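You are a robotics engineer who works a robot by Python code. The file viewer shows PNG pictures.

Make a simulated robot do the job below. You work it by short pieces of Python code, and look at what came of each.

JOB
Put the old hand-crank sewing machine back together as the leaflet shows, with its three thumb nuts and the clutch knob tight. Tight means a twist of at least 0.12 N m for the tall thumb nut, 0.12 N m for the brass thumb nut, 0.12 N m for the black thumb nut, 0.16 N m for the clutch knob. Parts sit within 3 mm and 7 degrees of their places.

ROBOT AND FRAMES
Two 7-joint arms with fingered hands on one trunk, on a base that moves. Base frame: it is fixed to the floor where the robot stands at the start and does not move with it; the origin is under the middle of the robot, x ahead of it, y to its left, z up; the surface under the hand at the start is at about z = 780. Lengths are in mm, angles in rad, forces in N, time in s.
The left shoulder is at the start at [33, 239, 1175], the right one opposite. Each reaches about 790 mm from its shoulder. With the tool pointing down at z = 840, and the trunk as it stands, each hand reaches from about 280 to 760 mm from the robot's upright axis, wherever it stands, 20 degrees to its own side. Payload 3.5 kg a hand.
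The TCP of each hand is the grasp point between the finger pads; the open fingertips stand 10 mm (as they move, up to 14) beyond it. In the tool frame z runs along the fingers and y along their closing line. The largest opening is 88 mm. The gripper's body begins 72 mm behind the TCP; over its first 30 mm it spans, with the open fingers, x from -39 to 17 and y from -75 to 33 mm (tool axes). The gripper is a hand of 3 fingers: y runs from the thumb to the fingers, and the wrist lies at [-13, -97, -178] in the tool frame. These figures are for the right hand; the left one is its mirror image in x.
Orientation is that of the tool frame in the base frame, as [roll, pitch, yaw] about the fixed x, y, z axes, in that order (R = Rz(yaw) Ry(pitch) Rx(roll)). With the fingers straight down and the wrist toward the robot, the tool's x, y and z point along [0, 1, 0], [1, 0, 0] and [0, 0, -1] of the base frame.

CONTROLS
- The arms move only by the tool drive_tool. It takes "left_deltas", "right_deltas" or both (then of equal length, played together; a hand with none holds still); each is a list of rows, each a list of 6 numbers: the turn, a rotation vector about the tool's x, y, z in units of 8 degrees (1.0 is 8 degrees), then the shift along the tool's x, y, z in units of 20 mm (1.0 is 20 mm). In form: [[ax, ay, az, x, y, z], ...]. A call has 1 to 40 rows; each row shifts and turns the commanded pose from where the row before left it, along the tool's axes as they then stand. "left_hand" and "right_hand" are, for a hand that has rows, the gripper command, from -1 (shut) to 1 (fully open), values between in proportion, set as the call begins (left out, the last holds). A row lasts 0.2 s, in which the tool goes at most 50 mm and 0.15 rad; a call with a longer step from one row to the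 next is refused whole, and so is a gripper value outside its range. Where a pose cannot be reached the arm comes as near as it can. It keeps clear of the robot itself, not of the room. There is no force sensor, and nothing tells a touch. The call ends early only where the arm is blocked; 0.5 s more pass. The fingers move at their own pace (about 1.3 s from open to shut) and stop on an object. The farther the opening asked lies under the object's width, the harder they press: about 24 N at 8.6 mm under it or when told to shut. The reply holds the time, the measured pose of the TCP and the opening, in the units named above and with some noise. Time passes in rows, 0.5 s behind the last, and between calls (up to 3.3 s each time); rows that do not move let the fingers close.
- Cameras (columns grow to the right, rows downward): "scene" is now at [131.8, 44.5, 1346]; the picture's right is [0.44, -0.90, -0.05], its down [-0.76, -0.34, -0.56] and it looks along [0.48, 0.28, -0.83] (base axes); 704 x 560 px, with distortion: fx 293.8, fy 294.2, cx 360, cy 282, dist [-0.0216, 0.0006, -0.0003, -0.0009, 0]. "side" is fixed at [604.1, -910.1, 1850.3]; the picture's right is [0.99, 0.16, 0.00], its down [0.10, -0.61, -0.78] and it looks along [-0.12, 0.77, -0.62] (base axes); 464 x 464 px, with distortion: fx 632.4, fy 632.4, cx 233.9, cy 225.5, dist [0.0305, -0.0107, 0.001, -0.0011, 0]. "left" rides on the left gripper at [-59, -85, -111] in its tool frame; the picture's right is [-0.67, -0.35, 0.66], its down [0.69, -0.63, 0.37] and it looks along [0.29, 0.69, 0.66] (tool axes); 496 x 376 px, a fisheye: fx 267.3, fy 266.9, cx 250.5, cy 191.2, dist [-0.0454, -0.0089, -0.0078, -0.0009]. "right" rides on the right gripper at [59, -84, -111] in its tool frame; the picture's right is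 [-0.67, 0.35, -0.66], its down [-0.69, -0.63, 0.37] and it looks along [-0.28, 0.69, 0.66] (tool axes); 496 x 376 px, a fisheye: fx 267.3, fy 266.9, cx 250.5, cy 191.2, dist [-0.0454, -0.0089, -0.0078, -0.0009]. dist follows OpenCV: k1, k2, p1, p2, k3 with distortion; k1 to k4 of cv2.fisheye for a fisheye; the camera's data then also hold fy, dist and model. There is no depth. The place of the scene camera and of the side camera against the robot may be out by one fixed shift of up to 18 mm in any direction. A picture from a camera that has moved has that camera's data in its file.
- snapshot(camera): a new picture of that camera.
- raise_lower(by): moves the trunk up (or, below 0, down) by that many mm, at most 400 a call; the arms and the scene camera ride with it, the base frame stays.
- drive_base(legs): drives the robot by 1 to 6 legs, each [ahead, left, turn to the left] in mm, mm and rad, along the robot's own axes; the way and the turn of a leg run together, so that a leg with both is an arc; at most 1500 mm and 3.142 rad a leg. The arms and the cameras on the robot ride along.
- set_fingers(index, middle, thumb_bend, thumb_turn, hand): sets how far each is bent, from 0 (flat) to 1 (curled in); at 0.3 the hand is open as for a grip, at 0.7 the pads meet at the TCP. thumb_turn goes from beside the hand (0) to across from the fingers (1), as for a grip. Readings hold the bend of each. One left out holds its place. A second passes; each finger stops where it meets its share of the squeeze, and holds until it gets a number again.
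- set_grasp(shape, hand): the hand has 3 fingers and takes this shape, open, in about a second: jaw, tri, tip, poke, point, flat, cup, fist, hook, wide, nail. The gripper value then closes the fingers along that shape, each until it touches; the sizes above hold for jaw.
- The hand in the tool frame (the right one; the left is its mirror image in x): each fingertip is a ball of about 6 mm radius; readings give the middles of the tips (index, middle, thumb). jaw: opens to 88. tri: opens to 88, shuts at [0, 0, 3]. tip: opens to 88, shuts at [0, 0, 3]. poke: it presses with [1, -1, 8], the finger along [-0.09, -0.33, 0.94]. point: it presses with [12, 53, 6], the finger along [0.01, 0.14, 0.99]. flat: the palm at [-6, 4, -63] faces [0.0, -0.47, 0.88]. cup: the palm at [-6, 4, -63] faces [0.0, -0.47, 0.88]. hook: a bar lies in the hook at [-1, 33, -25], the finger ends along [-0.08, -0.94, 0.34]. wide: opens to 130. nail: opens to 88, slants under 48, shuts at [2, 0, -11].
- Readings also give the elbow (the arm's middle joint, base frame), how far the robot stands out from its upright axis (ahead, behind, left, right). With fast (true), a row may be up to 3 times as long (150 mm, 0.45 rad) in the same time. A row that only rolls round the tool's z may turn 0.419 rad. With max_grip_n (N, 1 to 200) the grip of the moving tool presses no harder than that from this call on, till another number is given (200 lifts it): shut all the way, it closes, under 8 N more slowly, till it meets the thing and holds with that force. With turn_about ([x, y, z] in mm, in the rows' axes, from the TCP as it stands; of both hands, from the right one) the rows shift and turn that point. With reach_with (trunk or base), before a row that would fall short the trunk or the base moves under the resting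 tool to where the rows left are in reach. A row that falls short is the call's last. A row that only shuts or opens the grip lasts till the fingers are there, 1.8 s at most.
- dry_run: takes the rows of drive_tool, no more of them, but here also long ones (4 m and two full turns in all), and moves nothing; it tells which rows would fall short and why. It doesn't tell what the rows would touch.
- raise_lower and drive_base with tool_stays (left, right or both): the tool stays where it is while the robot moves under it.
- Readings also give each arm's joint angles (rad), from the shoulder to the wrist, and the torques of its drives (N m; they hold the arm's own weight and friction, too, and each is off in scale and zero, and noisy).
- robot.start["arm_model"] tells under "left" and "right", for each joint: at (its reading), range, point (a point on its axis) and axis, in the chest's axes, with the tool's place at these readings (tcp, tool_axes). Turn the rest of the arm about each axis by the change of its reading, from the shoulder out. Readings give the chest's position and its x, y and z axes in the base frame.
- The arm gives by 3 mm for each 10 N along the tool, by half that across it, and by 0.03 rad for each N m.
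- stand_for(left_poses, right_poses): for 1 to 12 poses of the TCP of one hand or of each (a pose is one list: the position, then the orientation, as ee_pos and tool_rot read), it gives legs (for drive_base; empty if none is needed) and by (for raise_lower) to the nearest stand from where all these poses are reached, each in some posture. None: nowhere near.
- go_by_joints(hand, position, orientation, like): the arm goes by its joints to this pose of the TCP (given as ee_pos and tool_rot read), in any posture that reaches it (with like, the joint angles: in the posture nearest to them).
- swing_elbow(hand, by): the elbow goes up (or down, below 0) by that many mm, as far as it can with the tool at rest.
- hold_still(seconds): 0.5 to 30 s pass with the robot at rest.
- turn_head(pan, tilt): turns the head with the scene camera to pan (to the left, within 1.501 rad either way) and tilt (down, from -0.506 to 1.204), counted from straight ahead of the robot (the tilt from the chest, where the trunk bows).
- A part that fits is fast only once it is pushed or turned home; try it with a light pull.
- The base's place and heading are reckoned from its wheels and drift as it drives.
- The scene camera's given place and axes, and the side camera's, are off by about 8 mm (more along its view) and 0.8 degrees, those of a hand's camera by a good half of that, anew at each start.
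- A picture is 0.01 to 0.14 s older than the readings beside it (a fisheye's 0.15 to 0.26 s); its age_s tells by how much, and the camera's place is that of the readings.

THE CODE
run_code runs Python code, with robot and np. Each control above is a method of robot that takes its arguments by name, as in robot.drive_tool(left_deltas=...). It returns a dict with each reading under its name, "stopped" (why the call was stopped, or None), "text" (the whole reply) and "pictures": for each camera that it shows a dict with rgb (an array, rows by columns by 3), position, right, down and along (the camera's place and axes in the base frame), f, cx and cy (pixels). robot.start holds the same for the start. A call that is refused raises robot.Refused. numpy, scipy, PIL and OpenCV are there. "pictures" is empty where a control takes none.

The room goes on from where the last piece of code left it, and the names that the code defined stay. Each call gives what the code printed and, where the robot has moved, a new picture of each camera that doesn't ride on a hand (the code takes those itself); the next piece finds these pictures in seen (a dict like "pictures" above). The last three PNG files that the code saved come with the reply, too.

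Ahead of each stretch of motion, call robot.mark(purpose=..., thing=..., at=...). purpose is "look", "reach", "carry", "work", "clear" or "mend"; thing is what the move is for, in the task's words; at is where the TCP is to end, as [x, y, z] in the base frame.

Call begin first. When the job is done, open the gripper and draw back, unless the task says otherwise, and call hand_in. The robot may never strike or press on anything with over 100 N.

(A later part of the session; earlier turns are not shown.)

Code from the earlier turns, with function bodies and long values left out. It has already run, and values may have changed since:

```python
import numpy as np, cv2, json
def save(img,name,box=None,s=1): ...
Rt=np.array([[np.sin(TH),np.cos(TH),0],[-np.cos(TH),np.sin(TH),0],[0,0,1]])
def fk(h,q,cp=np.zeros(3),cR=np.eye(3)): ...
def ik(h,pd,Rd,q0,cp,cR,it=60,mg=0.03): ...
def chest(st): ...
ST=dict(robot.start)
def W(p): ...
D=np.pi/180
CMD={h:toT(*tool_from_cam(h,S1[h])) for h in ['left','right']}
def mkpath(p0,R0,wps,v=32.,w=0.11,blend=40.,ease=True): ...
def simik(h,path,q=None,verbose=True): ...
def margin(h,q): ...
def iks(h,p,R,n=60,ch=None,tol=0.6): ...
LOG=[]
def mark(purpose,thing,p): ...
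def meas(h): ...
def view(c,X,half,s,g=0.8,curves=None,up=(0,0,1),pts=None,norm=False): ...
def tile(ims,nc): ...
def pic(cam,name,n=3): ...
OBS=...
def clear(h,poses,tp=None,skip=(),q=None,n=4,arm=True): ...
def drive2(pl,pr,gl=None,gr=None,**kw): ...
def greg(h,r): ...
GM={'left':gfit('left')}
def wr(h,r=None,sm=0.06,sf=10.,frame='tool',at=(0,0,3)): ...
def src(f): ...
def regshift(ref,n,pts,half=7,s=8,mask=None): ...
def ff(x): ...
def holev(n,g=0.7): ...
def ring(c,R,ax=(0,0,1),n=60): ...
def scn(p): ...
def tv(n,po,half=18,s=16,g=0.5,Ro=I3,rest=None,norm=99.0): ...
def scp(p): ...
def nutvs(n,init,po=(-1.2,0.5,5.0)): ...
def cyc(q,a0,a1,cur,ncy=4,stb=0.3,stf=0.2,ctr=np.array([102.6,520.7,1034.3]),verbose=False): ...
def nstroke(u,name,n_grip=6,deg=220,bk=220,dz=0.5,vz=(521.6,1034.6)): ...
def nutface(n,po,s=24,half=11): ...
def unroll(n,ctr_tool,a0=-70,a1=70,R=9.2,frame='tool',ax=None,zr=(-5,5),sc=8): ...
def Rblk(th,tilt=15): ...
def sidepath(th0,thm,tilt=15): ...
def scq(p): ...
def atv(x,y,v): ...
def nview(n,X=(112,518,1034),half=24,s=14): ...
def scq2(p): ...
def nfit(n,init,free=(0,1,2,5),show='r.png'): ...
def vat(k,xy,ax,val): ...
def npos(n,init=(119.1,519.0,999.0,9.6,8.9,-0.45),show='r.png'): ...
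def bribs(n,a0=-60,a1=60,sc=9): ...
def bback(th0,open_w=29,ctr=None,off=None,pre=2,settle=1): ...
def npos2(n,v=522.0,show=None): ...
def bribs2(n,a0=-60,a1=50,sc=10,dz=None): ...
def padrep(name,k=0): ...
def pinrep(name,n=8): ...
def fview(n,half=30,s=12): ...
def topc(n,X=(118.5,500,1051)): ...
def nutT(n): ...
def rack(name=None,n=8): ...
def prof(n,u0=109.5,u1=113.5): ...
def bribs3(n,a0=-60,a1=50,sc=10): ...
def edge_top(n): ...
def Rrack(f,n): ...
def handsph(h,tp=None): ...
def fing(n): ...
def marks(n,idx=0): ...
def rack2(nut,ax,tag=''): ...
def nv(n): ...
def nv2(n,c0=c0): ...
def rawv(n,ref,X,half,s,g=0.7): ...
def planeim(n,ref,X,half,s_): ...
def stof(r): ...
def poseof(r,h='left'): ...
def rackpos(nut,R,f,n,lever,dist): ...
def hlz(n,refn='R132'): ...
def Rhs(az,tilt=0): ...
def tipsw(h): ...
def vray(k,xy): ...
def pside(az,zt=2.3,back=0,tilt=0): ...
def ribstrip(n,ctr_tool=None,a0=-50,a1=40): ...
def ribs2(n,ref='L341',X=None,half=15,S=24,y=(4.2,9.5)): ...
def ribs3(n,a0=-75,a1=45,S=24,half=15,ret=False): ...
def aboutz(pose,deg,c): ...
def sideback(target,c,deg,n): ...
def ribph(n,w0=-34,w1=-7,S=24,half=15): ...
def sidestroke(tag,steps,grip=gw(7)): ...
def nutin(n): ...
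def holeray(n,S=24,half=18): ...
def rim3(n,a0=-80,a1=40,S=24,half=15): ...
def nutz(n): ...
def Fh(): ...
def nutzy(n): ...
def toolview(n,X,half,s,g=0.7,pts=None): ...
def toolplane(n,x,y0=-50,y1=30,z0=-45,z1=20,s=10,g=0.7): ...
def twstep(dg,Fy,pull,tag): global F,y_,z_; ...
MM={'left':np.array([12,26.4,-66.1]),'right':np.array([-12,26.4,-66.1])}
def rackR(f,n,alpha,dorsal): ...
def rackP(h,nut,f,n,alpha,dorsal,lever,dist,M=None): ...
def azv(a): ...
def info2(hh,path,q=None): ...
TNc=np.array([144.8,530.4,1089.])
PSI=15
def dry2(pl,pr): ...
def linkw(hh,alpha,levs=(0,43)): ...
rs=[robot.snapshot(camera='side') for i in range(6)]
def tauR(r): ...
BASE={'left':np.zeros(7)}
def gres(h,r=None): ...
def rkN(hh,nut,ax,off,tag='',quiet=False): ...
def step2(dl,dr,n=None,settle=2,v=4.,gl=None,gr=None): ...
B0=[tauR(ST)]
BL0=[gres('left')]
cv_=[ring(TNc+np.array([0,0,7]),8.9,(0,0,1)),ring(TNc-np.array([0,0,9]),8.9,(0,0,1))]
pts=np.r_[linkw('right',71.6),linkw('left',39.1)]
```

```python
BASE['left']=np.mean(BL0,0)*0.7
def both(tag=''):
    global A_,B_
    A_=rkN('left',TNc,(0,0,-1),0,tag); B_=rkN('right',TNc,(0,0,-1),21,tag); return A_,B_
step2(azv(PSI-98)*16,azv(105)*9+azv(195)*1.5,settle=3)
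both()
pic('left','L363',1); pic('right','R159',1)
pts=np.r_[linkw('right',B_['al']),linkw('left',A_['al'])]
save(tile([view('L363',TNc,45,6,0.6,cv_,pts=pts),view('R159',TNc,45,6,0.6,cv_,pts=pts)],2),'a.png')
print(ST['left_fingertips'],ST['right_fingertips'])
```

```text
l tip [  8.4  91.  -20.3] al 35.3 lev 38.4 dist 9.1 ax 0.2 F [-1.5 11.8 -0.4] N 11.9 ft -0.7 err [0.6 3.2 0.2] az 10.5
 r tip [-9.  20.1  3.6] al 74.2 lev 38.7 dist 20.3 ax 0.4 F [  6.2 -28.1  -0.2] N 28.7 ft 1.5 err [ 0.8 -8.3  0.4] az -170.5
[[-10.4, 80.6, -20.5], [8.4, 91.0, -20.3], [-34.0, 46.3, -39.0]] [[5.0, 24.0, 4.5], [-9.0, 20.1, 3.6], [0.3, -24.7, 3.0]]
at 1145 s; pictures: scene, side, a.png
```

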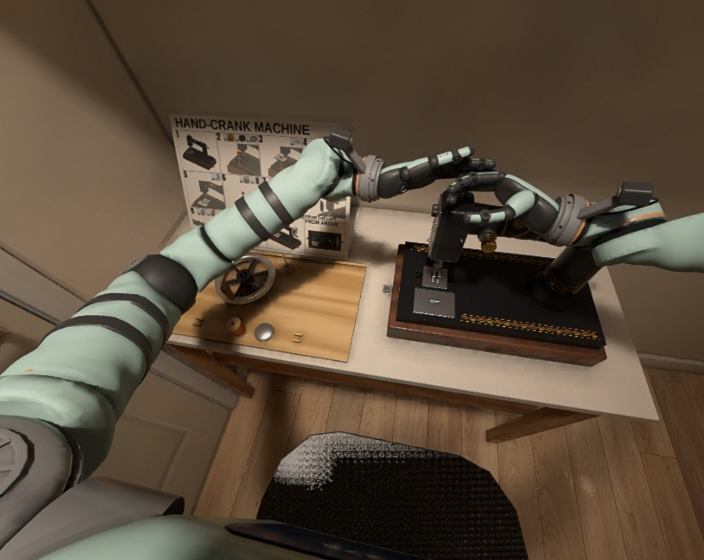

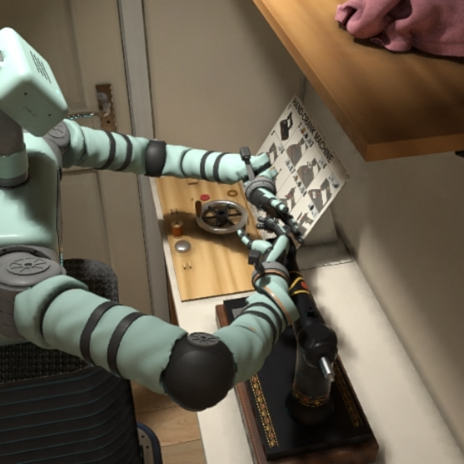

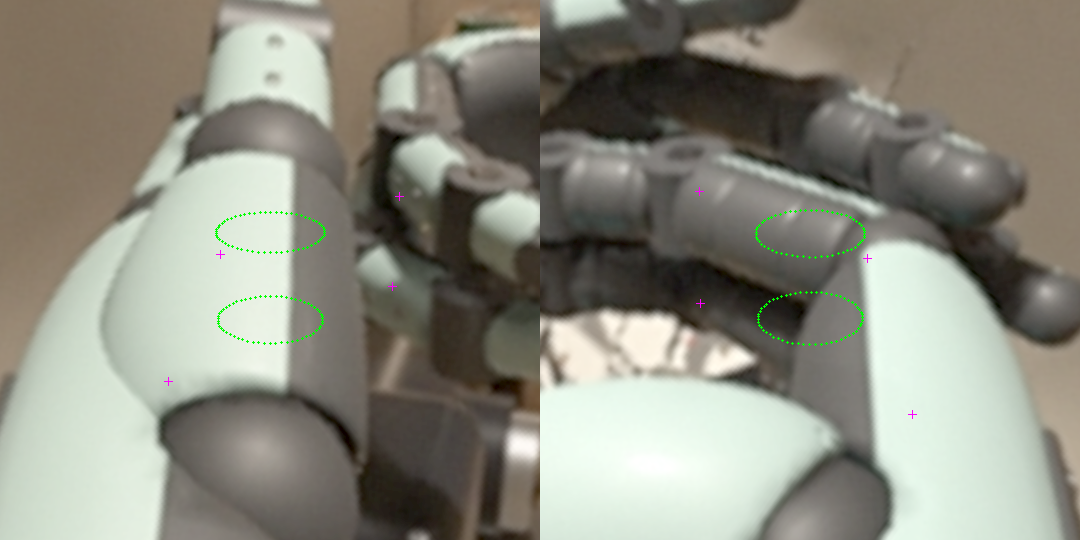

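```python
def wfree(hh,atw,r=None):
    r=ST if r is None else r; cp,cR=chest(r); p,R,pts,axs=fk(hh,r[hh+'_joint angles'],cp,cR); p=W(atw)
    J=np.c_[np.cross(axs,p-pts)/1000@Rt,axs@Rt]*GM[hh]['sc'][:,None]; sg=np.array([.45,.6,.27,.25,.05,.06,.04])*1.3; dt=gres(hh,r)
    A=J/sg[:,None]; H=np.linalg.inv(A.T@A+np.diag([1/80]*3+[1/2.]*3)**2); w=-H@A.T@(dt/sg)
    print(hh,'F',w[:3].round(1),'M',w[3:].round(2),'sd',np.sqrt(np.diag(H)).round(2),'res',((dt+J@w)/sg).round(1)); return w
wfree('left',TNc); wfree('right',TNc)
print(ST['robot x, y, heading'], ST['chest position'], ST['chest axes'])
for hh,c,r in LOG[-14:]: print(r['clock'],r['robot x, y, heading'],r['chest position'],np.round(r['chest axes'][0],4),np.round(r['chest axes'][2],4))
```

```text
left F [-2.6  9.6 -0.4] M [-0.08  0.03  0.5 ] sd [1.66 2.13 0.89 0.05 0.22 0.44] res [-0.2 -0.4  0.3 -0.  -0.  -0.1  0. ]
right F [  6.8 -30.2   0.4] M [ 0.11 -0.05 -0.49] sd [1.95 1.99 1.44 0.14 0.31 0.37] res [-0.1 -0.   0.  -0.  -0.   0.   0. ]
[55.8, -83.8, 0.355] [57.3, -86.4, 1173.6] [[0.931, 0.3477, -0.1109], [-0.3497, 0.9369, 0.0022], [0.1047, 0.0367, 0.9938]]
1127.8 [55.8, -83.8, 0.355] [60.0, -90.2, 1173.1] [ 0.931  0.348 -0.113] [0.108 0.034 0.994]
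1128.5 [55.8, -83.8, 0.355] [59.3, -91.0, 1173.1] [ 0.931  0.348 -0.112] [0.107 0.034 0.994]
1129.1 [55.8, -83.8, 0.355] [59.0, -91.1, 1173.1] [ 0.931  0.348 -0.112] [0.107 0.034 0.994]
1129.6 [55.8, -83.8, 0.355] [58.8, -90.7, 1173.1] [ 0.931  0.348 -0.112] [0.107 0.034 0.994]
1130.2 [55.8, -83.8, 0.355] [59.1, -91.2, 1173.0] [ 0.931  0.348 -0.112] [0.107 0.034 0.994]
1130.9 [55.8, -83.8, 0.355] [59.2, -91.2, 1173.1] [ 0.931  0.348 -0.112] [0.107 0.034 0.994]
1131.4 [55.8, -83.8, 0.355] [59.4, -90.2, 1172.4] [ 0.931  0.348 -0.112] [0.106 0.034 0.994]
1132.3 [55.8, -83.8, 0.355] [59.6, -90.2, 1172.3] [ 0.931  0.348 -0.112] [0.106 0.034 0.994]
1132.8 [55.8, -83.8, 0.355] [58.9, -89.8, 1172.4] [ 0.931  0.348 -0.111] [0.106 0.035 0.994]
1133.3 [55.7, -83.8, 0.355] [57.6, -88.9, 1172.3] [ 0.931  0.348 -0.111] [0.105 0.035 0.994]
1135.5 [55.8, -83.8, 0.355] [60.3, -83.2, 1172.6] [ 0.931  0.347 -0.115] [0.108 0.04  0.993]
1141.6 [55.8, -83.8, 0.355] [61.8, -82.3, 1175.5] [ 0.931  0.348 -0.112] [0.105 0.039 0.994]
1143.3 [55.8, -83.8, 0.355] [60.4, -83.4, 1172.3] [ 0.931  0.347 -0.115] [0.107 0.04  0.993]
1145.2 [55.8, -83.8, 0.355] [57.3, -86.4, 1173.6] [ 0.931  0.348 -0.111] [0.105 0.037 0.994]
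at 1145 s; pictures: none, as the robot has not moved
```

```python
step2(azv(PSI-98)*12+azv(15)*2,azv(105)*3+azv(195)*1.5,settle=3)
both()
print(ST['left_fingertips'],ST['right_fingertips'],ST['chest position'])
```

```text
STOPPED: stopped in row 6 (right hand): the arm was blocked; the commanded pose is now the measured one
left t 1147.4 pos [ 131.541  472.889 1100.3  ] err [0. 0. 0.] rot err deg [0. 0. 0.] w 0.1 q [0.925, 0.599, -0.62, 1.592, 2.557, -1.025, 0.661] elb [-256.  314. 1018.] chest z 1175.0
right t 1147.4 pos [ 134.313  460.321 1102.2  ] err [0. 0. 0.] rot err deg [0. 0. 0.] w 36.6 q [1.532, 1.22, -1.693, 1.998, 0.845, 0.572, 1.906] elb [ 552.  295. 1217.] chest z 1175.0

Traceback (most recent call last):
  File "code600", line 1, in <module>
    step2(azv(PSI-98)*12+azv(15)*2,azv(105)*3+azv(195)*1.5,settle=3)
    ~~~~~^^^^^^^^^^^^^^^^^^^^^^^^^^^^^^^^^^^^^^^^^^^^^^^^^^^^^^^^^^^
  File "code596", line 27, in step2
    with contextlib.redirect_stdout(buf): r=drive2(pl,pr,gl,gr)
                                            ~~~~~~^^^^^^^^^^^^^
  File "code153", line 13, in drive2
    raise RuntimeError('stopped: %s %s'%(r['stopped'],odd))
RuntimeError: stopped: stopped in row 6 (right hand): the arm was blocked; the commanded pose is now the measured one []
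at 1147 s; pictures: scene, side
```

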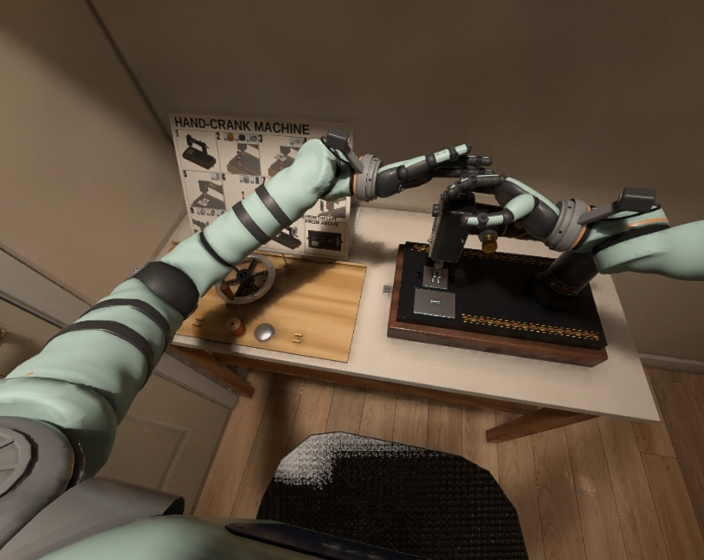

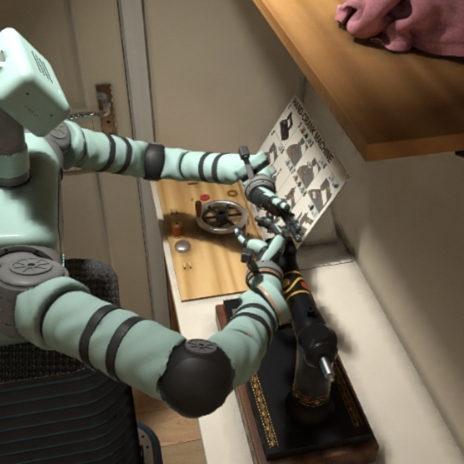

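```python
both()
print(ST['left_fingertips'],ST['right_fingertips'],ST['chest position'])
print(ST['text'][:1500])
print(LOG[-1][2]['right_joint torques'],LOG[-2][2]['right_joint torques'])
for i,(hh,c,r) in enumerate(LOG):
    if r.get('stopped'):
        print(i,r['clock'],r['stopped'][:40])
```

```text
l tip [  9.6  84.6 -10.7] al 43.6 lev 44.0 dist 9.8 ax -0.4 F [-1.6 19.3 -0.3] N 19.4 ft 0.1 err [0. 0. 0.] az 4.3
 r tip [-10.1  30.7   4. ] al 65.5 lev 40.1 dist 18.9 ax 1.4 F [  5.  -26.3   3.5] N 26.2 ft 5.5 err [0. 0. 0.] az 179.0
[[-10.4, 80.6, -20.5], [9.6, 84.6, -10.7], [-34.0, 46.3, -39.0]] [[5.5, 22.9, 2.9], [-10.1, 30.7, 4.0], [0.5, -24.5, 2.6]] [59.1, -85.8, 1175.0]
clock: 1147.4
left_ee_pos: [489.0, 42.5, 1100.3]
left_tool_rot: [2.179, 1.565, 0.232]
left_width: 0.1
left_shape: flat
left_bend: [0.0, 0.03, 0.7, 0.0]
left_fingertips: [[-10.4, 80.6, -20.5], [9.6, 84.6, -10.7], [-34.0, 46.3, -39.0]]
left_joint angles: [0.925, 0.599, -0.62, 1.592, 2.557, -1.025, 0.661]
left_joint torques: [12.96, -0.12, 1.75, 11.56, 1.58, -2.55, -0.1]
left_elbow: [204.8, 349.5, 1018.1]
right_ee_pos: [478.2, 35.5, 1102.2]
right_tool_rot: [-2.211, -1.561, 1.408]
right_width: 36.6
right_shape: jaw
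right_bend: [0.54, 0.47, 0.55, 1.0]
right_fingertips: [[5.5, 22.9, 2.9], [-10.1, 30.7, 4.0], [0.5, -24.5, 2.6]]
right_joint angles: [1.532, 1.22, -1.693, 1.998, 0.845, 0.572, 1.906]
right_joint torques: [10.2, 5.34, 6.18, -10.57, 2.06, -1.31, 0.13]
right_elbow: [469.4, -413.7, 1216.9]
left joints allow a turn about the tool's z of: [1.222, -1.571]
right joints allow a turn about the tool's z of: [0.873, -6.283]
trunk travel left (down, up): [-249.0, 205.0]
robot x, y, heading: [55.8, -83.7, 0.355]
stands out: [559.0, 245.0, 429.0, 527.0]
chest position: [59.1, -85.8, 1175.0]
chest axes: [[0.9306, 0.348, -0.1133], [-0.35, 0.9367, 0.0019], [0.1068, 0.0379, 0.9936]]
head pan, tilt: [0.201, 0.874]
stopped in row 6 (right hand): the arm was blocked; the commanded pose is now the measured one
[10.2, 5.34, 6.18, -10.57, 2.06, -1.31, 0.13] [11.85, 5.96, 8.35, -10.66, 2.48, -1.17, -0.06]
568 1017.6 stopped in row 1 (left hand): the arm wa
582 1026.9 stopped in row 1 (left hand): the arm wa
613 1046.8 stopped in row 1 (left hand): the arm wa
708 1147.4 stopped in row 6 (right hand): the arm w
at 1147 s; pictures: none, as the robot has not moved
```

```python
nL=azv(PSI-98); nR=azv(100); fL=azv(12); fR=azv(189)
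def ctl(Nt,fwd=0.,k=0.2,kc=0.12,lim=4.,settle=0,tag=''):
    eL=Nt-A_['N']; eR=Nt-B_['N']
    dl=np.clip(k*eL+kc*(eL-eR),-lim,lim); dr=np.clip(k*eR+kc*(eR-eL),-lim,lim)
    fw=(fwd,fwd) if np.isscalar(fwd) else fwd
    step2(A_['n']*dl+A_['f']*fw[0],B_['n']*dr+B_['f']*fw[1],n=2,settle=settle); both(tag)
step2(nL*5+fL*1,nR*4+fR*0.5,n=2,settle=1); both()
for i in range(3):
    if max(A_['N'],B_['N'])>36: break
    ctl(37,0.7)
print(ST['chest position'])
```

```text
l tip [  8.9  89.2 -15.9] al 38.6 lev 43.0 dist 13.5 ax -0.6 F [-3.4 30.6  1. ] N 30.7 ft -1.8 err [-1.2  4.6 -0.4] az 9.6
 r tip [-8.6 21.4  3.1] al 73.1 lev 40.2 dist 20.8 ax 0.9 F [  8.5 -26.8   2.9] N 27.6 ft 5.4 err [ 3.6 -0.3 -0.6] az -173.6
 l tip [  9.9  82.5 -12.5] al 43.7 lev 41.4 dist 1.6 ax 0.3 F [-3.7 17.5  0.5] N 17.7 ft 2.4 err [ 0.9 -2.5  0.6] az 4.3
 r tip [-8.6 21.4  3.1] al 73.1 lev 40.1 dist 20.6 ax 0.8 F [  9.5 -26.7   2.7] N 27.6 ft 6.4 err [ 4.4 -2.2 -0.4] az -173.6
 l tip [  9.1  90.8 -18.8] al 36.3 lev 43.0 dist 6.4 ax 0.2 F [-7.5 23.6 -0.2] N 24.6 ft 2.4 err [-1.5  0.5  0.5] az 12.1
 r tip [-8.6 21.4  3.1] al 73.1 lev 39.0 dist 20.7 ax 0.3 F [ 12.3 -34.3   4.6] N 35.4 ft 8.5 err [ 3.9 -3.1 -1.1] az -173.7
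 l tip [  9.5  93.5 -22.5] al 33.0 lev 42.6 dist 8.2 ax -0.5 F [-11.5  29.7   1.2] N 31.7 ft 2.9 err [-2.3  3.3 -0.3] az 16.0
 r tip [-8.6 21.4  3.1] al 73.1 lev 39.0 dist 21.1 ax 0.6 F [ 12.8 -33.6   4.4] N 34.8 ft 9.2 err [ 4.2 -2.3 -0.9] az -174.0
[60.3, -85.7, 1173.1]
at 1151 s; pictures: scene, side
```

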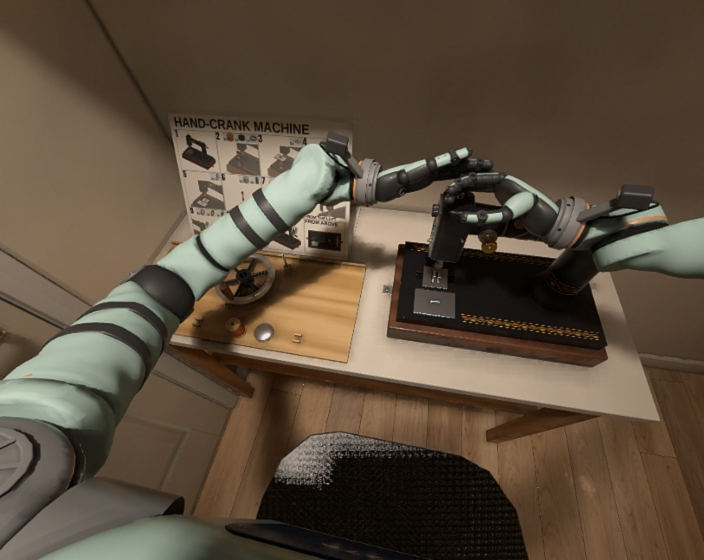

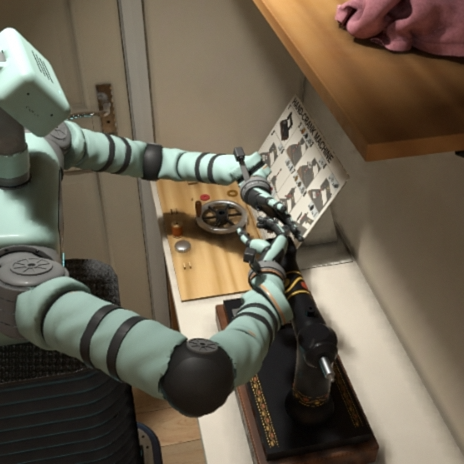

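```python
for i in range(5):
    ctl(37,(3.,2.),k=0.15,kc=0.08,lim=3)
    if max(A_['N'],B_['N'])>45: break
print(ST['chest position'],ST['left_fingertips'],ST['right_fingertips'])
pic('left','L364',1); pic('right','R160',1)
pts=np.r_[linkw('right',B_['al']),linkw('left',A_['al'])]
save(tile([view('L364',TNc,45,6,0.6,cv_,pts=pts),view('R160',TNc,45,6,0.6,cv_,pts=pts)],2),'a.png')
```

```text
l tip [  8.8  93.5 -20.9] al 34.0 lev 41.4 dist 11.4 ax 0.5 F [-13.9  40.7   1.4] N 43.0 ft 2.2 err [-4.1  7.4  0.3] az 15.9
 r tip [-9.1 21.8  3. ] al 72.8 lev 39.5 dist 19.8 ax 0.2 F [ 18.3 -37.9   4.9] N 39.4 ft 14.9 err [ 5.8 -1.  -1.4] az -174.9
 l tip [ 10.4  83.2 -11.9] al 43.7 lev 40.0 dist 4.2 ax 0.2 F [-15.7  32.1   0.4] N 33.6 ft 12.2 err [-4.1  5.6  0.2] az 6.2
 r tip [-9.9 24.2  3.3] al 70.8 lev 38.7 dist 20.3 ax 0.6 F [ 17.3 -36.7   2.8] N 37.6 ft 15.3 err [ 6.4 -2.7 -0.9] az -176.9
 l tip [  9.2  87.  -14.5] al 40.4 lev 39.7 dist 5.1 ax -1.1 F [-19.   28.1  -0.2] N 30.9 ft 14.0 err [-6.7  4.8 -1. ] az 9.7
 r tip [-9.2 25.1  4.6] al 70.1 lev 32.5 dist 20.1 ax -0.1 F [ 16.3 -37.3   1.6] N 37.9 ft 14.8 err [ 1.8 -2.7 -1.4] az -177.7
 l tip [  8.   88.3 -15.7] al 39.2 lev 38.6 dist 7.4 ax 0.5 F [-22.1  31.2   0.3] N 34.9 ft 15.7 err [-9.   7.3  0.6] az 11.1
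 r tip [-8.4 23.9  4.4] al 71.0 lev 32.1 dist 19.2 ax -1.1 F [ 16.5 -36.4   2.8] N 37.2 ft 14.6 err [ 3.4 -0.4 -2.6] az -177.0
 l tip [  9.   91.2 -19. ] al 36.0 lev 37.8 dist 11.8 ax 0.6 F [-23.4  33.9   1.2] N 38.7 ft 14.1 err [-11.9   9.5   0.7] az 14.6
 r tip [-8.9 23.5  2.3] al 71.4 lev 28.9 dist 19.8 ax -1.6 F [ 15.  -34.7   3.4] N 35.6 ft 12.8 err [ 2.4 -0.7 -3. ] az -176.5
[60.3, -82.9, 1172.9] [[-10.4, 80.6, -20.5], [9.0, 91.2, -19.0], [-34.0, 46.3, -39.0]] [[5.5, 22.9, 2.9], [-8.9, 23.5, 2.3], [0.5, -24.5, 2.6]]
at 1155 s; pictures: scene, side, a.png
```

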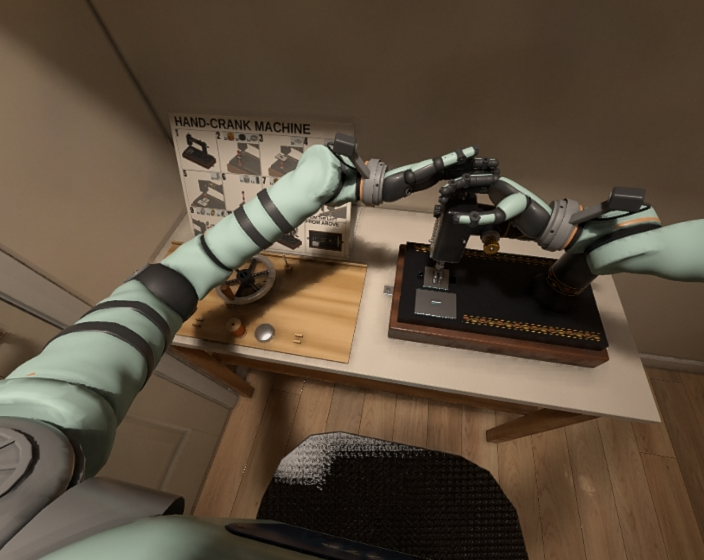

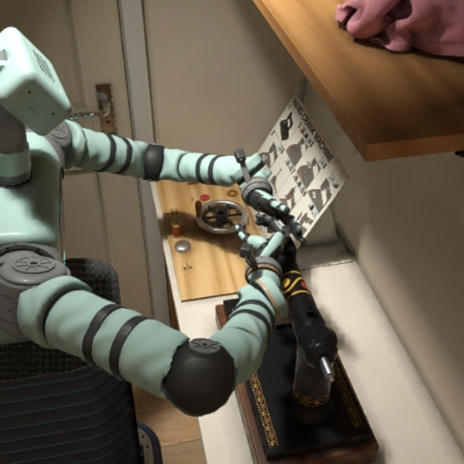

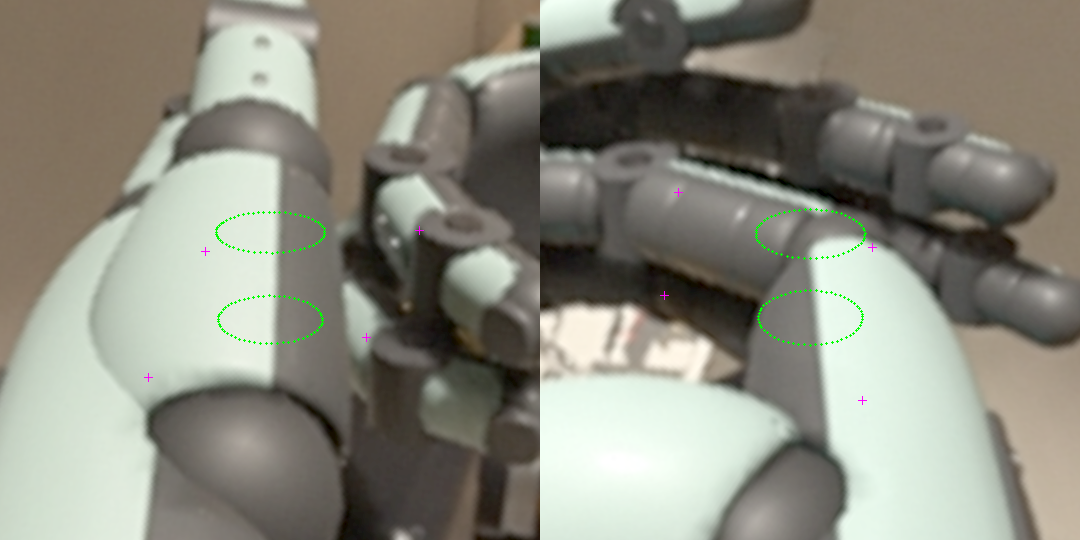

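```python
for i in range(5):
    ctl(36,(2.5,1.),k=0.15,kc=0.08,lim=2.5)
    if max(np.linalg.norm(A_['F']),np.linalg.norm(B_['F']))>46: break
print(ST['chest position'],ST['left_fingertips'],ST['right_fingertips'])
pic('left','L365',1); pic('right','R161',1)
pts=np.r_[linkw('right',B_['al']),linkw('left',A_['al'])]
save(tile([view('L365',TNc,45,6,0.6,cv_,pts=pts),view('R161',TNc,45,6,0.6,cv_,pts=pts)],2),'a.png')
```

```text
l tip [  8.9  89.5 -16. ] al 38.4 lev 35.7 dist 11.0 ax -0.6 F [-25.3  38.9   1.9] N 43.4 ft 16.5 err [-11.8   9.5  -0.6] az 12.2
 r tip [-8.8 23.7  4.6] al 71.2 lev 27.9 dist 19.3 ax -1.1 F [ 16.6 -35.8   4.7] N 36.7 ft 14.6 err [ 2.2 -0.6 -2.8] az -176.8
[60.6, -82.8, 1172.9] [[-10.4, 80.6, -20.5], [8.9, 89.5, -16.0], [-34.0, 46.3, -39.0]] [[5.5, 22.9, 2.9], [-8.8, 23.7, 4.6], [0.5, -24.5, 2.6]]
at 1156 s; pictures: scene, side, a.png
```

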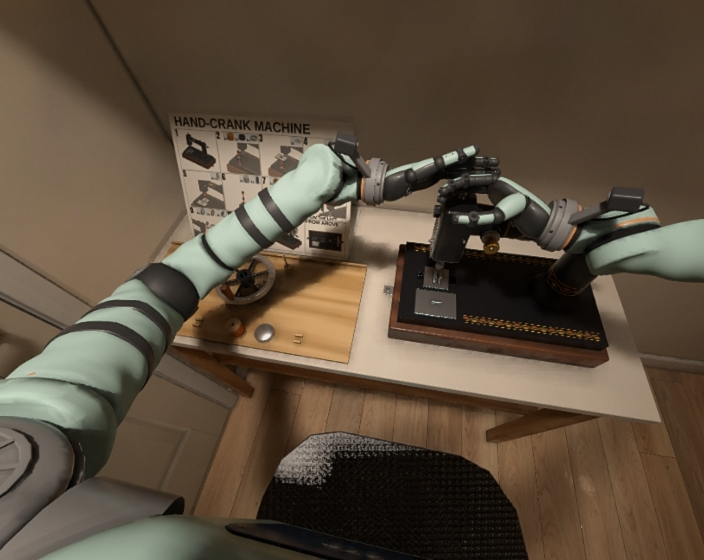

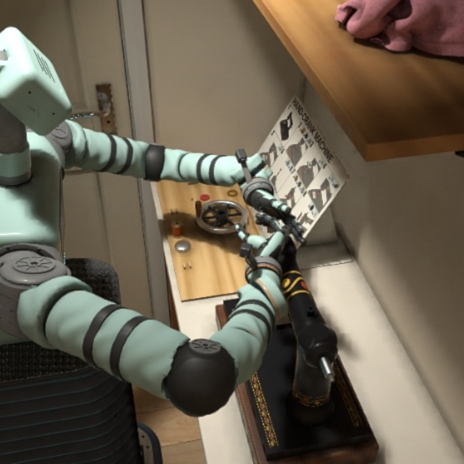

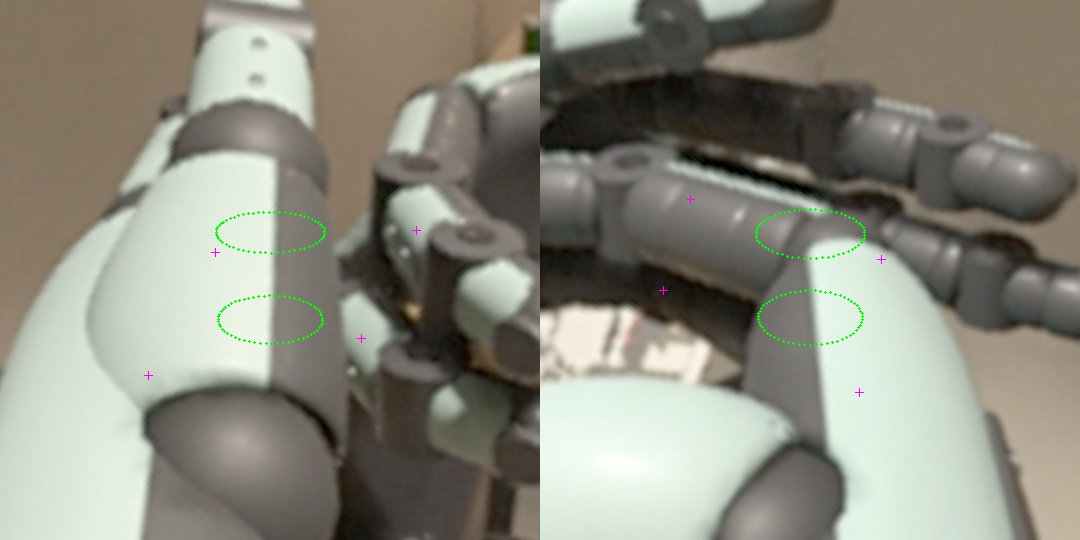

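```python
for i in range(6):
    ctl(35,(2.5,1.3),k=0.15,kc=0.08,lim=2.5)
    if max(np.linalg.norm(A_['F']),np.linalg.norm(B_['F']))>47: break
print(ST['chest position'],ST['left_fingertips'],ST['right_fingertips'])
pic('left','L366',1); pic('right','R162',1)
pts=np.r_[linkw('right',B_['al']),linkw('left',A_['al'])]
save(tile([view('L366',TNc,45,6,0.6,cv_,pts=pts),view('R162',TNc,45,6,0.6,cv_,pts=pts)],2),'a.png')
```

```text
l tip [  9.7  82.8 -12.4] al 43.6 lev 31.2 dist 5.0 ax 0.7 F [-24.5  26.5   0.1] N 29.0 ft 21.4 err [-8.9  5.2  0.7] az 6.3
 r tip [-10.   23.6   3.3] al 71.3 lev 25.3 dist 18.9 ax -1.3 F [ 15.  -30.2   1.8] N 31.1 ft 13.1 err [ 1.3 -0.6 -2.8] az -176.5
 l tip [  8.2  90.6 -17.9] al 36.9 lev 28.9 dist 7.2 ax -0.3 F [-24.1  28.3   0.2] N 33.1 ft 17.0 err [-9.5  5.  -0.2] az 13.2
 r tip [-8.3 24.4  2.2] al 70.7 lev 24.7 dist 19.3 ax -2.1 F [ 13.6 -31.    1.4] N 31.6 ft 12.0 err [ 1.8 -1.7 -3.6] az -177.1
 l tip [  9.2  89.8 -17.4] al 37.5 lev 26.5 dist 9.7 ax 0.6 F [-23.5  34.2   1. ] N 38.5 ft 15.6 err [-10.4   7.8   0.6] az 12.4
 r tip [-8.5 21.9  3.9] al 72.7 lev 24.2 dist 18.2 ax -0.8 F [ 15.8 -33.5   2.4] N 34.7 ft 13.0 err [ 2.9 -0.1 -2.3] az -175.3
 l tip [  9.   88.7 -13.6] al 40.1 lev 24.3 dist 10.6 ax -0.7 F [-23.   37.8  -1.1] N 41.1 ft 16.4 err [-10.7   9.   -0.4] az 9.6
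 r tip [-8.5 21.9  3.9] al 72.7 lev 24.2 dist 18.2 ax -0.7 F [ 16.7 -36.8   2. ] N 38.0 ft 13.8 err [ 4.  -0.3 -2.3] az -175.5
 l tip [  9.   88.7 -13.6] al 40.1 lev 20.6 dist 11.7 ax 1.0 F [-23.4  40.5  -1. ] N 43.7 ft 16.6 err [-9.9  9.   1.2] az 9.2
 r tip [-9.  21.2  2.9] al 73.3 lev 23.3 dist 19.4 ax -1.8 F [ 18.3 -40.2   3.7] N 41.6 ft 14.8 err [ 4.4 -0.8 -3.4] az -175.1
 l tip [  8.4  89.2 -16.9] al 38.1 lev 19.5 dist 8.7 ax -0.4 F [-24.1  25.4  -0.3] N 29.6 ft 18.6 err [-10.6   3.7   0. ] az 11.3
 r tip [-10.   25.4   3.5] al 69.8 lev 21.6 dist 17.7 ax -1.5 F [ 15.  -34.1   1.4] N 34.5 ft 14.0 err [ 3.   0.1 -3.2] az -178.4
[58.5, -83.0, 1173.3] [[-10.4, 80.6, -20.5], [8.4, 89.2, -16.9], [-34.0, 46.3, -39.0]] [[5.5, 22.9, 2.9], [-10.0, 25.4, 3.5], [0.5, -24.5, 2.6]]
at 1162 s; pictures: scene, side, a.png
```

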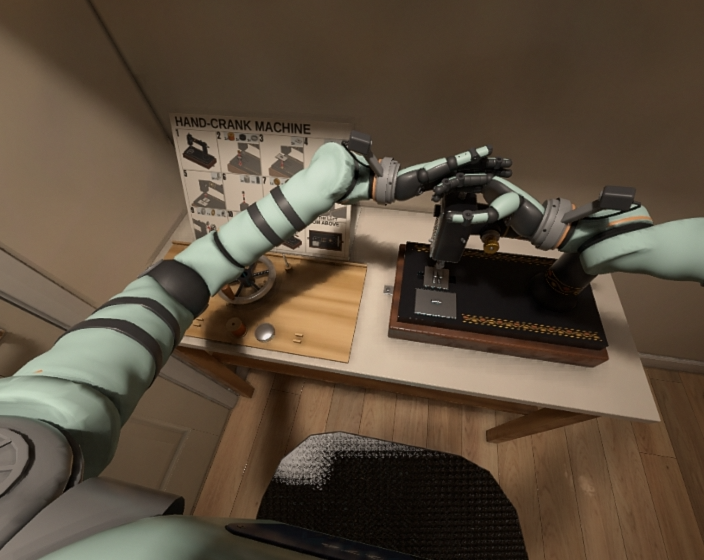

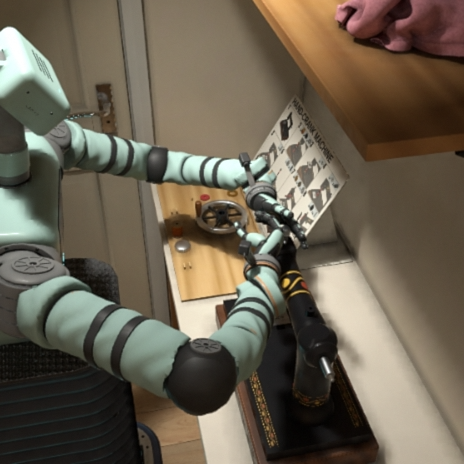

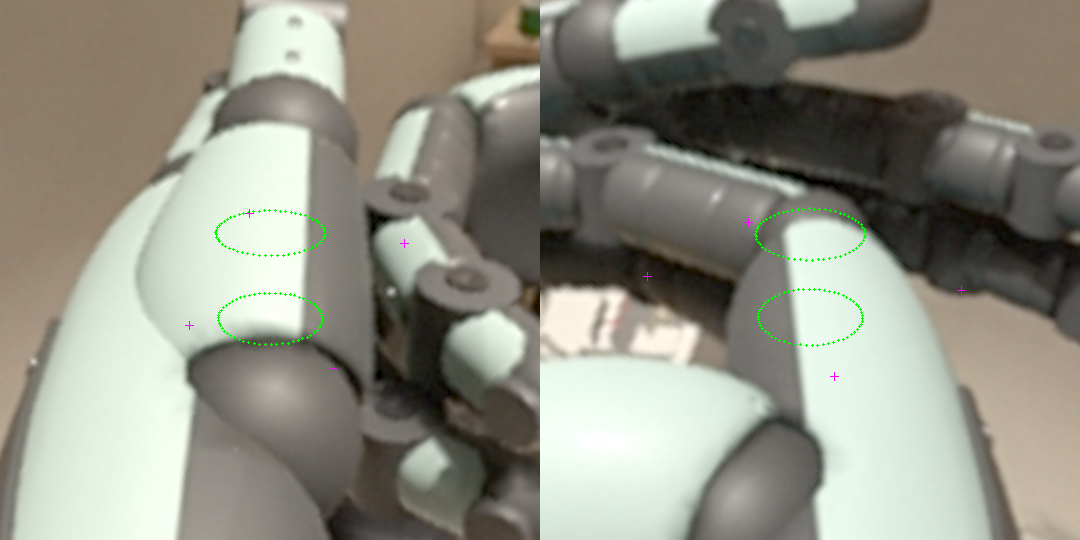

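```python
mark('clear','tall thumb nut',CMD['left'][0]-A_['n']*28)
nl,nr,fl_,fr_=A_['n'].copy(),B_['n'].copy(),A_['f'].copy(),B_['f'].copy()
pl=mkpath(*CMD['left'],[(CMD['left'][0]-nl*12-fl_*7,None),(CMD['left'][0]-nl*32-fl_*10,None)],v=5,w=0.1)
pr=mkpath(*CMD['right'],[(CMD['right'][0]-nr*10-fr_*2,None),(CMD['right'][0]-nr*28-fr_*5,None)],v=4.2,w=0.1)
print(len(pl),len(pr))
drive2(pl+[pl[-1]],pr+[pr[-1]])
both()
pic('left','L367',1); pic('right','R163',1); pic('scene','S51',1)
pts=np.r_[linkw('right',B_['al']),linkw('left',A_['al'])]
save(tile([view('L367',TNc,45,6,0.6,cv_,pts=pts),view('R163',TNc,45,6,0.6,cv_,pts=pts)],2),'a.png')
```

```text
9 9
left t 1164.2 pos [ 153.742  490.849 1100.4  ] err [ 2.187 -6.828  0.1  ] rot err deg [-0.125 -0.14  -1.032] w 0.1 q [0.969, 0.487, -0.588, 1.47, 2.51, -1.093, 0.688] elb [-220.  327. 1018.] chest z 1173.3
right t 1164.2 pos [ 120.164  442.766 1100.6  ] err [ 2.278  6.306 -1.6  ] rot err deg [0.034 0.184 1.031] w 33.2 q [1.485, 1.208, -1.635, 2.059, 0.913, 0.51, 1.838] elb [ 550.  298. 1207.] chest z 1173.3
 l tip [  9.7  88.2 -15.9] al 39.1 lev 17.7 dist 27.6 ax -0.5 F [ 0.4 -0.2  0. ] N -0.3 ft -0.4 err [ 2.2 -6.8  0.1] az 7.8
 r tip [-9.1 22.9  3.9] al 71.9 lev 20.4 dist 38.7 ax -0.3 F [ 0.1  0.3 -0.2] N -0.3 ft 0.1 err [ 2.3  6.3 -1.6] az -173.6
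at 1164 s; pictures: scene, side, a.png
```

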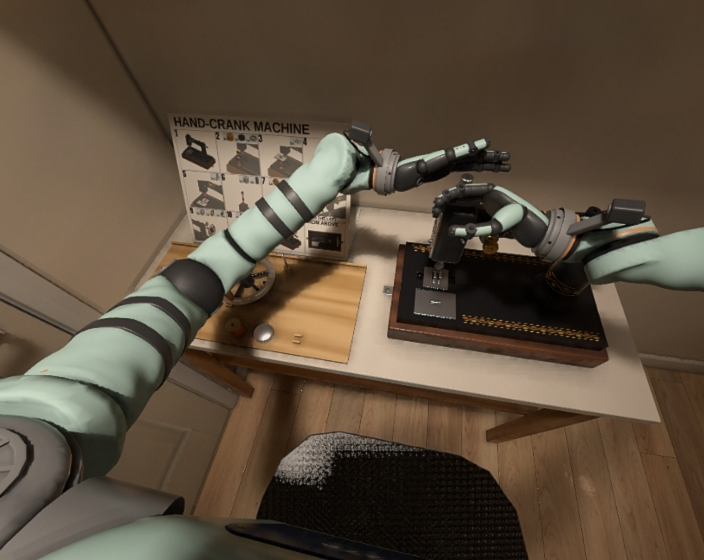

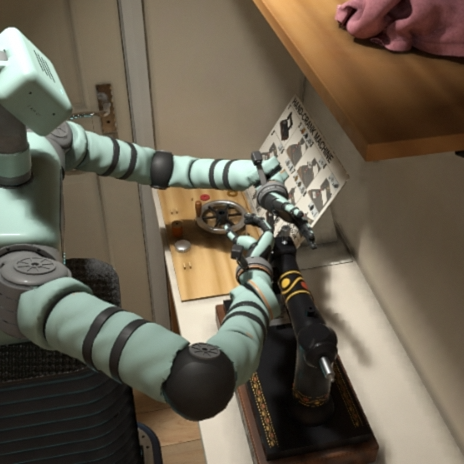

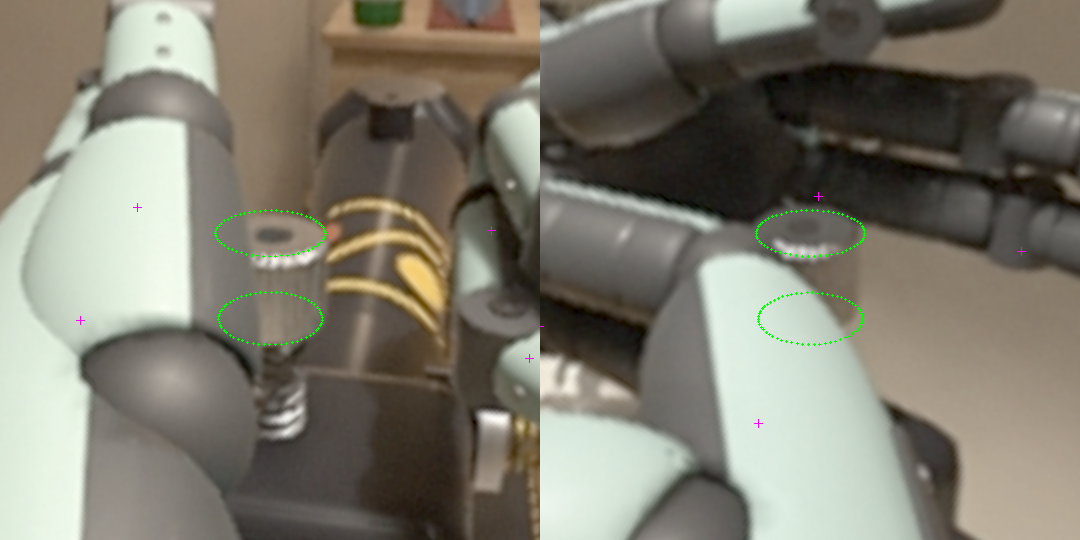

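```python
for hh in CMD: 
    p_,R_=meas(hh); CMD[hh]=(p_,R_)
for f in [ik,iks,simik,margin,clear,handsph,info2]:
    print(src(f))
print(OBS)
```

```text
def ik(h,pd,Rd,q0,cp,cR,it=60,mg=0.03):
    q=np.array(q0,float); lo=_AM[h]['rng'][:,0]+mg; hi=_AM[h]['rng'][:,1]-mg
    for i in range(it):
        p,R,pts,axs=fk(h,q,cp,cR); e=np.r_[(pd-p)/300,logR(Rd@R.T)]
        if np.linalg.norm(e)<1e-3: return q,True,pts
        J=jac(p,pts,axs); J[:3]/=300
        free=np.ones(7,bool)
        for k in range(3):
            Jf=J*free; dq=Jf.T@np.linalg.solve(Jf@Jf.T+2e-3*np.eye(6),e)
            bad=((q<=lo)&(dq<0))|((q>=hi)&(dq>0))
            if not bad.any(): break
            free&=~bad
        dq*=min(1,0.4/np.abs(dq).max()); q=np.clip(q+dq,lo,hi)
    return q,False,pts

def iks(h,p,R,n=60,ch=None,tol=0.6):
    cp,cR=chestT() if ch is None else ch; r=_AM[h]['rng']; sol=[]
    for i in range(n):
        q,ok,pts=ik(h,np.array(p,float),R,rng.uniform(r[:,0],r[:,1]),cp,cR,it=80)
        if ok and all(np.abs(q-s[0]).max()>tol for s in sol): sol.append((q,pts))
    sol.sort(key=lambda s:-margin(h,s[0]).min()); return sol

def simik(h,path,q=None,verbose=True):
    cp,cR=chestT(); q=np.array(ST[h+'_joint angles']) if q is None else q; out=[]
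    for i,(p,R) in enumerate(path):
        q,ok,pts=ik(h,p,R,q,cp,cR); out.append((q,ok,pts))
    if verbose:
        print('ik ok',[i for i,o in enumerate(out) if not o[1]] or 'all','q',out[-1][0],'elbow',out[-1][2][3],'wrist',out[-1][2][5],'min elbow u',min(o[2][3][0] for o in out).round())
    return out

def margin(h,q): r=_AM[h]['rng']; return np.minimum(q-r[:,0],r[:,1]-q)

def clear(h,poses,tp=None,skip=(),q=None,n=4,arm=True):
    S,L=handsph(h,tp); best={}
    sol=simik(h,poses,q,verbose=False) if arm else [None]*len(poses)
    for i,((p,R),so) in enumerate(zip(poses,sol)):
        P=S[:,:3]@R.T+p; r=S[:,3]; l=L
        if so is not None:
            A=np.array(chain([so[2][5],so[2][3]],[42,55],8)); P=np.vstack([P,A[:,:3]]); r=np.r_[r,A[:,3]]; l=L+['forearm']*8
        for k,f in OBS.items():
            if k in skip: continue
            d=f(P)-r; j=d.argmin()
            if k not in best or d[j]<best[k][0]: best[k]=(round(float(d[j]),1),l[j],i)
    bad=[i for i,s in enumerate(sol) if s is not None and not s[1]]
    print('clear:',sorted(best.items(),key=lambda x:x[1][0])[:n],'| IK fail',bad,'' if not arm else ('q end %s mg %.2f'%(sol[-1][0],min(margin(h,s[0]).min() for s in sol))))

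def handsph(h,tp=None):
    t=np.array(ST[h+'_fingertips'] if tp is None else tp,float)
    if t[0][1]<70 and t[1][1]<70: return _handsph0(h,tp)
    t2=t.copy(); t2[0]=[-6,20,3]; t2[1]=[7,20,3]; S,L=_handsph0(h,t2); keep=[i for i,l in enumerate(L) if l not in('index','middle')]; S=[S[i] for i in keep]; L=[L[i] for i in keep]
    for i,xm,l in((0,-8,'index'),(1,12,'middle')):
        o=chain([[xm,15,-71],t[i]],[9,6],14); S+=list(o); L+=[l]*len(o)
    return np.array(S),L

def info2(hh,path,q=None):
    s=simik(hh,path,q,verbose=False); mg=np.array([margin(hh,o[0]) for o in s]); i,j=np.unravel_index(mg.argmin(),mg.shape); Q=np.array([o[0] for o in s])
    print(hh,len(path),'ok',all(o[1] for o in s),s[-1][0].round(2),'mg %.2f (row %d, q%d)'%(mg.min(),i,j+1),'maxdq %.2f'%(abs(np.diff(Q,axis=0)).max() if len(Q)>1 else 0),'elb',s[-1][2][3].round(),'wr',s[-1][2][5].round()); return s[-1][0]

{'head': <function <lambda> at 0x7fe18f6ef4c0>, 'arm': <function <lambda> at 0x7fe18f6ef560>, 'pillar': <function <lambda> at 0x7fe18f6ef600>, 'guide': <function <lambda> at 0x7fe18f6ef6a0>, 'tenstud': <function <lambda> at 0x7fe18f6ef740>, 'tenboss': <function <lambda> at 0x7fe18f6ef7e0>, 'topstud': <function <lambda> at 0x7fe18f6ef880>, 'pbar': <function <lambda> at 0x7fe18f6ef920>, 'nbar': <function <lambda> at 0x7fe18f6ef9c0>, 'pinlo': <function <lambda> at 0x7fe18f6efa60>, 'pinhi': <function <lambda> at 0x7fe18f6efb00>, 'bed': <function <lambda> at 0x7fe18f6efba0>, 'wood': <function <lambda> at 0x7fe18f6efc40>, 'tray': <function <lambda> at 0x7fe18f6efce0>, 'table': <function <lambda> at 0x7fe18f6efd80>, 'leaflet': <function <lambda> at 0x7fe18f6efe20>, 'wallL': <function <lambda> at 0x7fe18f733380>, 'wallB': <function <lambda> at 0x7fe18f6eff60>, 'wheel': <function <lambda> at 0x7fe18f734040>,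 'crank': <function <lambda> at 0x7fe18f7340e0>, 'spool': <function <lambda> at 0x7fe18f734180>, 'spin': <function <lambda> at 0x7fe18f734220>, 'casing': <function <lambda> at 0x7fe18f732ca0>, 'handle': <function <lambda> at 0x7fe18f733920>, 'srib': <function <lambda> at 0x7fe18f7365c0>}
at 1164 s; pictures: none, as the robot has not moved
```

```python
BNc=np.array([196.7,468.6,1023.6])
def brassP(phi,sl,sr,levL=38,levR=38,dL=25,dR=33):
    c,s=np.cos(phi*D),np.sin(phi*D)
    fl_=np.array([c*np.cos(sl*D),np.sin(sl*D),-s*np.cos(sl*D)]); nl=np.array([-s,0,-c])
    fr_=np.array([-c*np.cos(sr*D),np.sin(sr*D),s*np.cos(sr*D)]); nr=-nl
    return rackP('left',BNc,fl_,nl,35,False,levL,dL),rackP('right',BNc,fr_,nr,72,True,levR,dR),(fl_,nl,fr_,nr)
for phi in (-20,-5,10,25):
  for sk in (12,25):
    PL,PR,_=brassP(phi,sk,sk)
    print('phi',phi,'sk',sk,PL[0].round(),PR[0].round())
    for hh,P in(('left',PL),('right',PR)):
        path=mkpath(*CMD[hh],[P],v=30,w=0.1); q=info2(hh,path)
```

```text
phi -20 sk 12 [194. 452. 976.] [206. 460. 943.]
left 18 ok True [ 0.51  0.22 -0.48  1.78  1.76 -0.86 -0.66] mg 0.35 (row 0, q5) maxdq 0.11 elb [-177.  216.  907.] wr [ -6. 427. 999.]
right 19 ok True [ 0.97  1.2  -1.35  1.81  0.18  0.76  0.49] mg 0.47 (row 0, q4) maxdq 0.09 elb [ 582.  252. 1113.] wr [404. 431. 976.]
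phi -20 sk 25 [198. 449. 977.] [205. 465. 943.]
left 18 ok True [ 0.52  0.34 -0.66  1.94  1.15 -0.51 -0.14] mg 0.36 (row 0, q5) maxdq 0.10 elb [-208.  217.  914.] wr [   8.  383. 1004.]
right 20 ok True [ 0.71  1.19 -1.09  1.96  0.41  0.46  0.28] mg 0.47 (row 0, q4) maxdq 0.09 elb [ 593.  215. 1076.] wr [392. 392. 972.]
phi -5 sk 12 [182. 452. 978.] [185. 460. 944.]
left 18 ok True [ 0.69  0.41 -0.61  1.88  1.52 -0.9  -0.25] mg 0.35 (row 0, q5) maxdq 0.07 elb [-217.  263.  948.] wr [  -5.  427. 1052.]
right 19 ok True [ 0.82  1.05 -1.24  1.69  0.2   0.98  0.33] mg 0.47 (row 0, q4) maxdq 0.10 elb [ 562.  250. 1058.] wr [385. 431. 924.]
phi -5 sk 25 [186. 449. 978.] [183. 465. 944.]
left 18 ok True [ 0.68  0.45 -0.73  2.03  0.97 -0.79  0.28] mg 0.35 (row 0, q5) maxdq 0.12 elb [-229.  260.  950.] wr [   9.  383. 1053.]
right 19 ok True [ 0.63  1.03 -1.06  1.84  0.43  0.72  0.13] mg 0.47 (row 2, q4) maxdq 0.12 elb [ 570.  214. 1030.] wr [372. 392. 923.]
phi 10 sk 12 [171. 452. 983.] [165. 460. 950.]
left 19 ok True [ 0.89  0.52 -0.72  1.93  1.45 -1.07  0.09] mg 0.35 (row 0, q5) maxdq 0.09 elb [-232.  309. 1000.] wr [   9.  427. 1103.]
right 19 ok True [ 0.73  0.87 -1.16  1.55  0.17  1.21  0.22] mg 0.47 (row 0, q4) maxdq 0.13 elb [ 531.  248. 1009.] wr [352. 431. 879.]
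phi 10 sk 25 [175. 449. 983.] [163. 465. 950.]
left 19 ok True [ 0.91  0.55 -0.84  2.07  1.02 -1.05  0.54] mg 0.35 (row 0, q5) maxdq 0.11 elb [-238.  310. 1006.] wr [  23.  383. 1101.]
right 19 ok True [ 0.58  0.87 -1.05  1.71  0.4   0.97  0.05] mg 0.45 (row 3, q4) maxdq 0.15 elb [539. 215. 989.] wr [340. 392. 881.]
phi 25 sk 12 [161. 452. 991.] [146. 460. 960.]
left 20 ok True [ 1.12  0.57 -0.84  1.92  1.52 -1.29  0.32] mg 0.34 (row 0, q5) maxdq 0.08 elb [-225.  347. 1058.] wr [  36.  427. 1149.]
right 19 ok True [ 0.67  0.68 -1.09  1.41  0.11  1.44  0.15] mg 0.46 (row 1, q4) maxdq 0.16 elb [489. 245. 968.] wr [310. 431. 843.]
phi 25 sk 25 [165. 449. 990.] [145. 465. 961.]
left 20 ok True [ 1.17  0.6  -0.97  2.06  1.19 -1.3   0.71] mg 0.35 (row 0, q5) maxdq 0.09 elb [-228.  352. 1072.] wr [  49.  383. 1143.]
right 19 ok True [ 0.55  0.69 -1.03  1.58  0.35  1.2   0.01] mg 0.44 (row 4, q4) maxdq 0.18 elb [499. 216. 954.] wr [298. 392. 849.]
at 1164 s; pictures: none, as the robot has not moved
```

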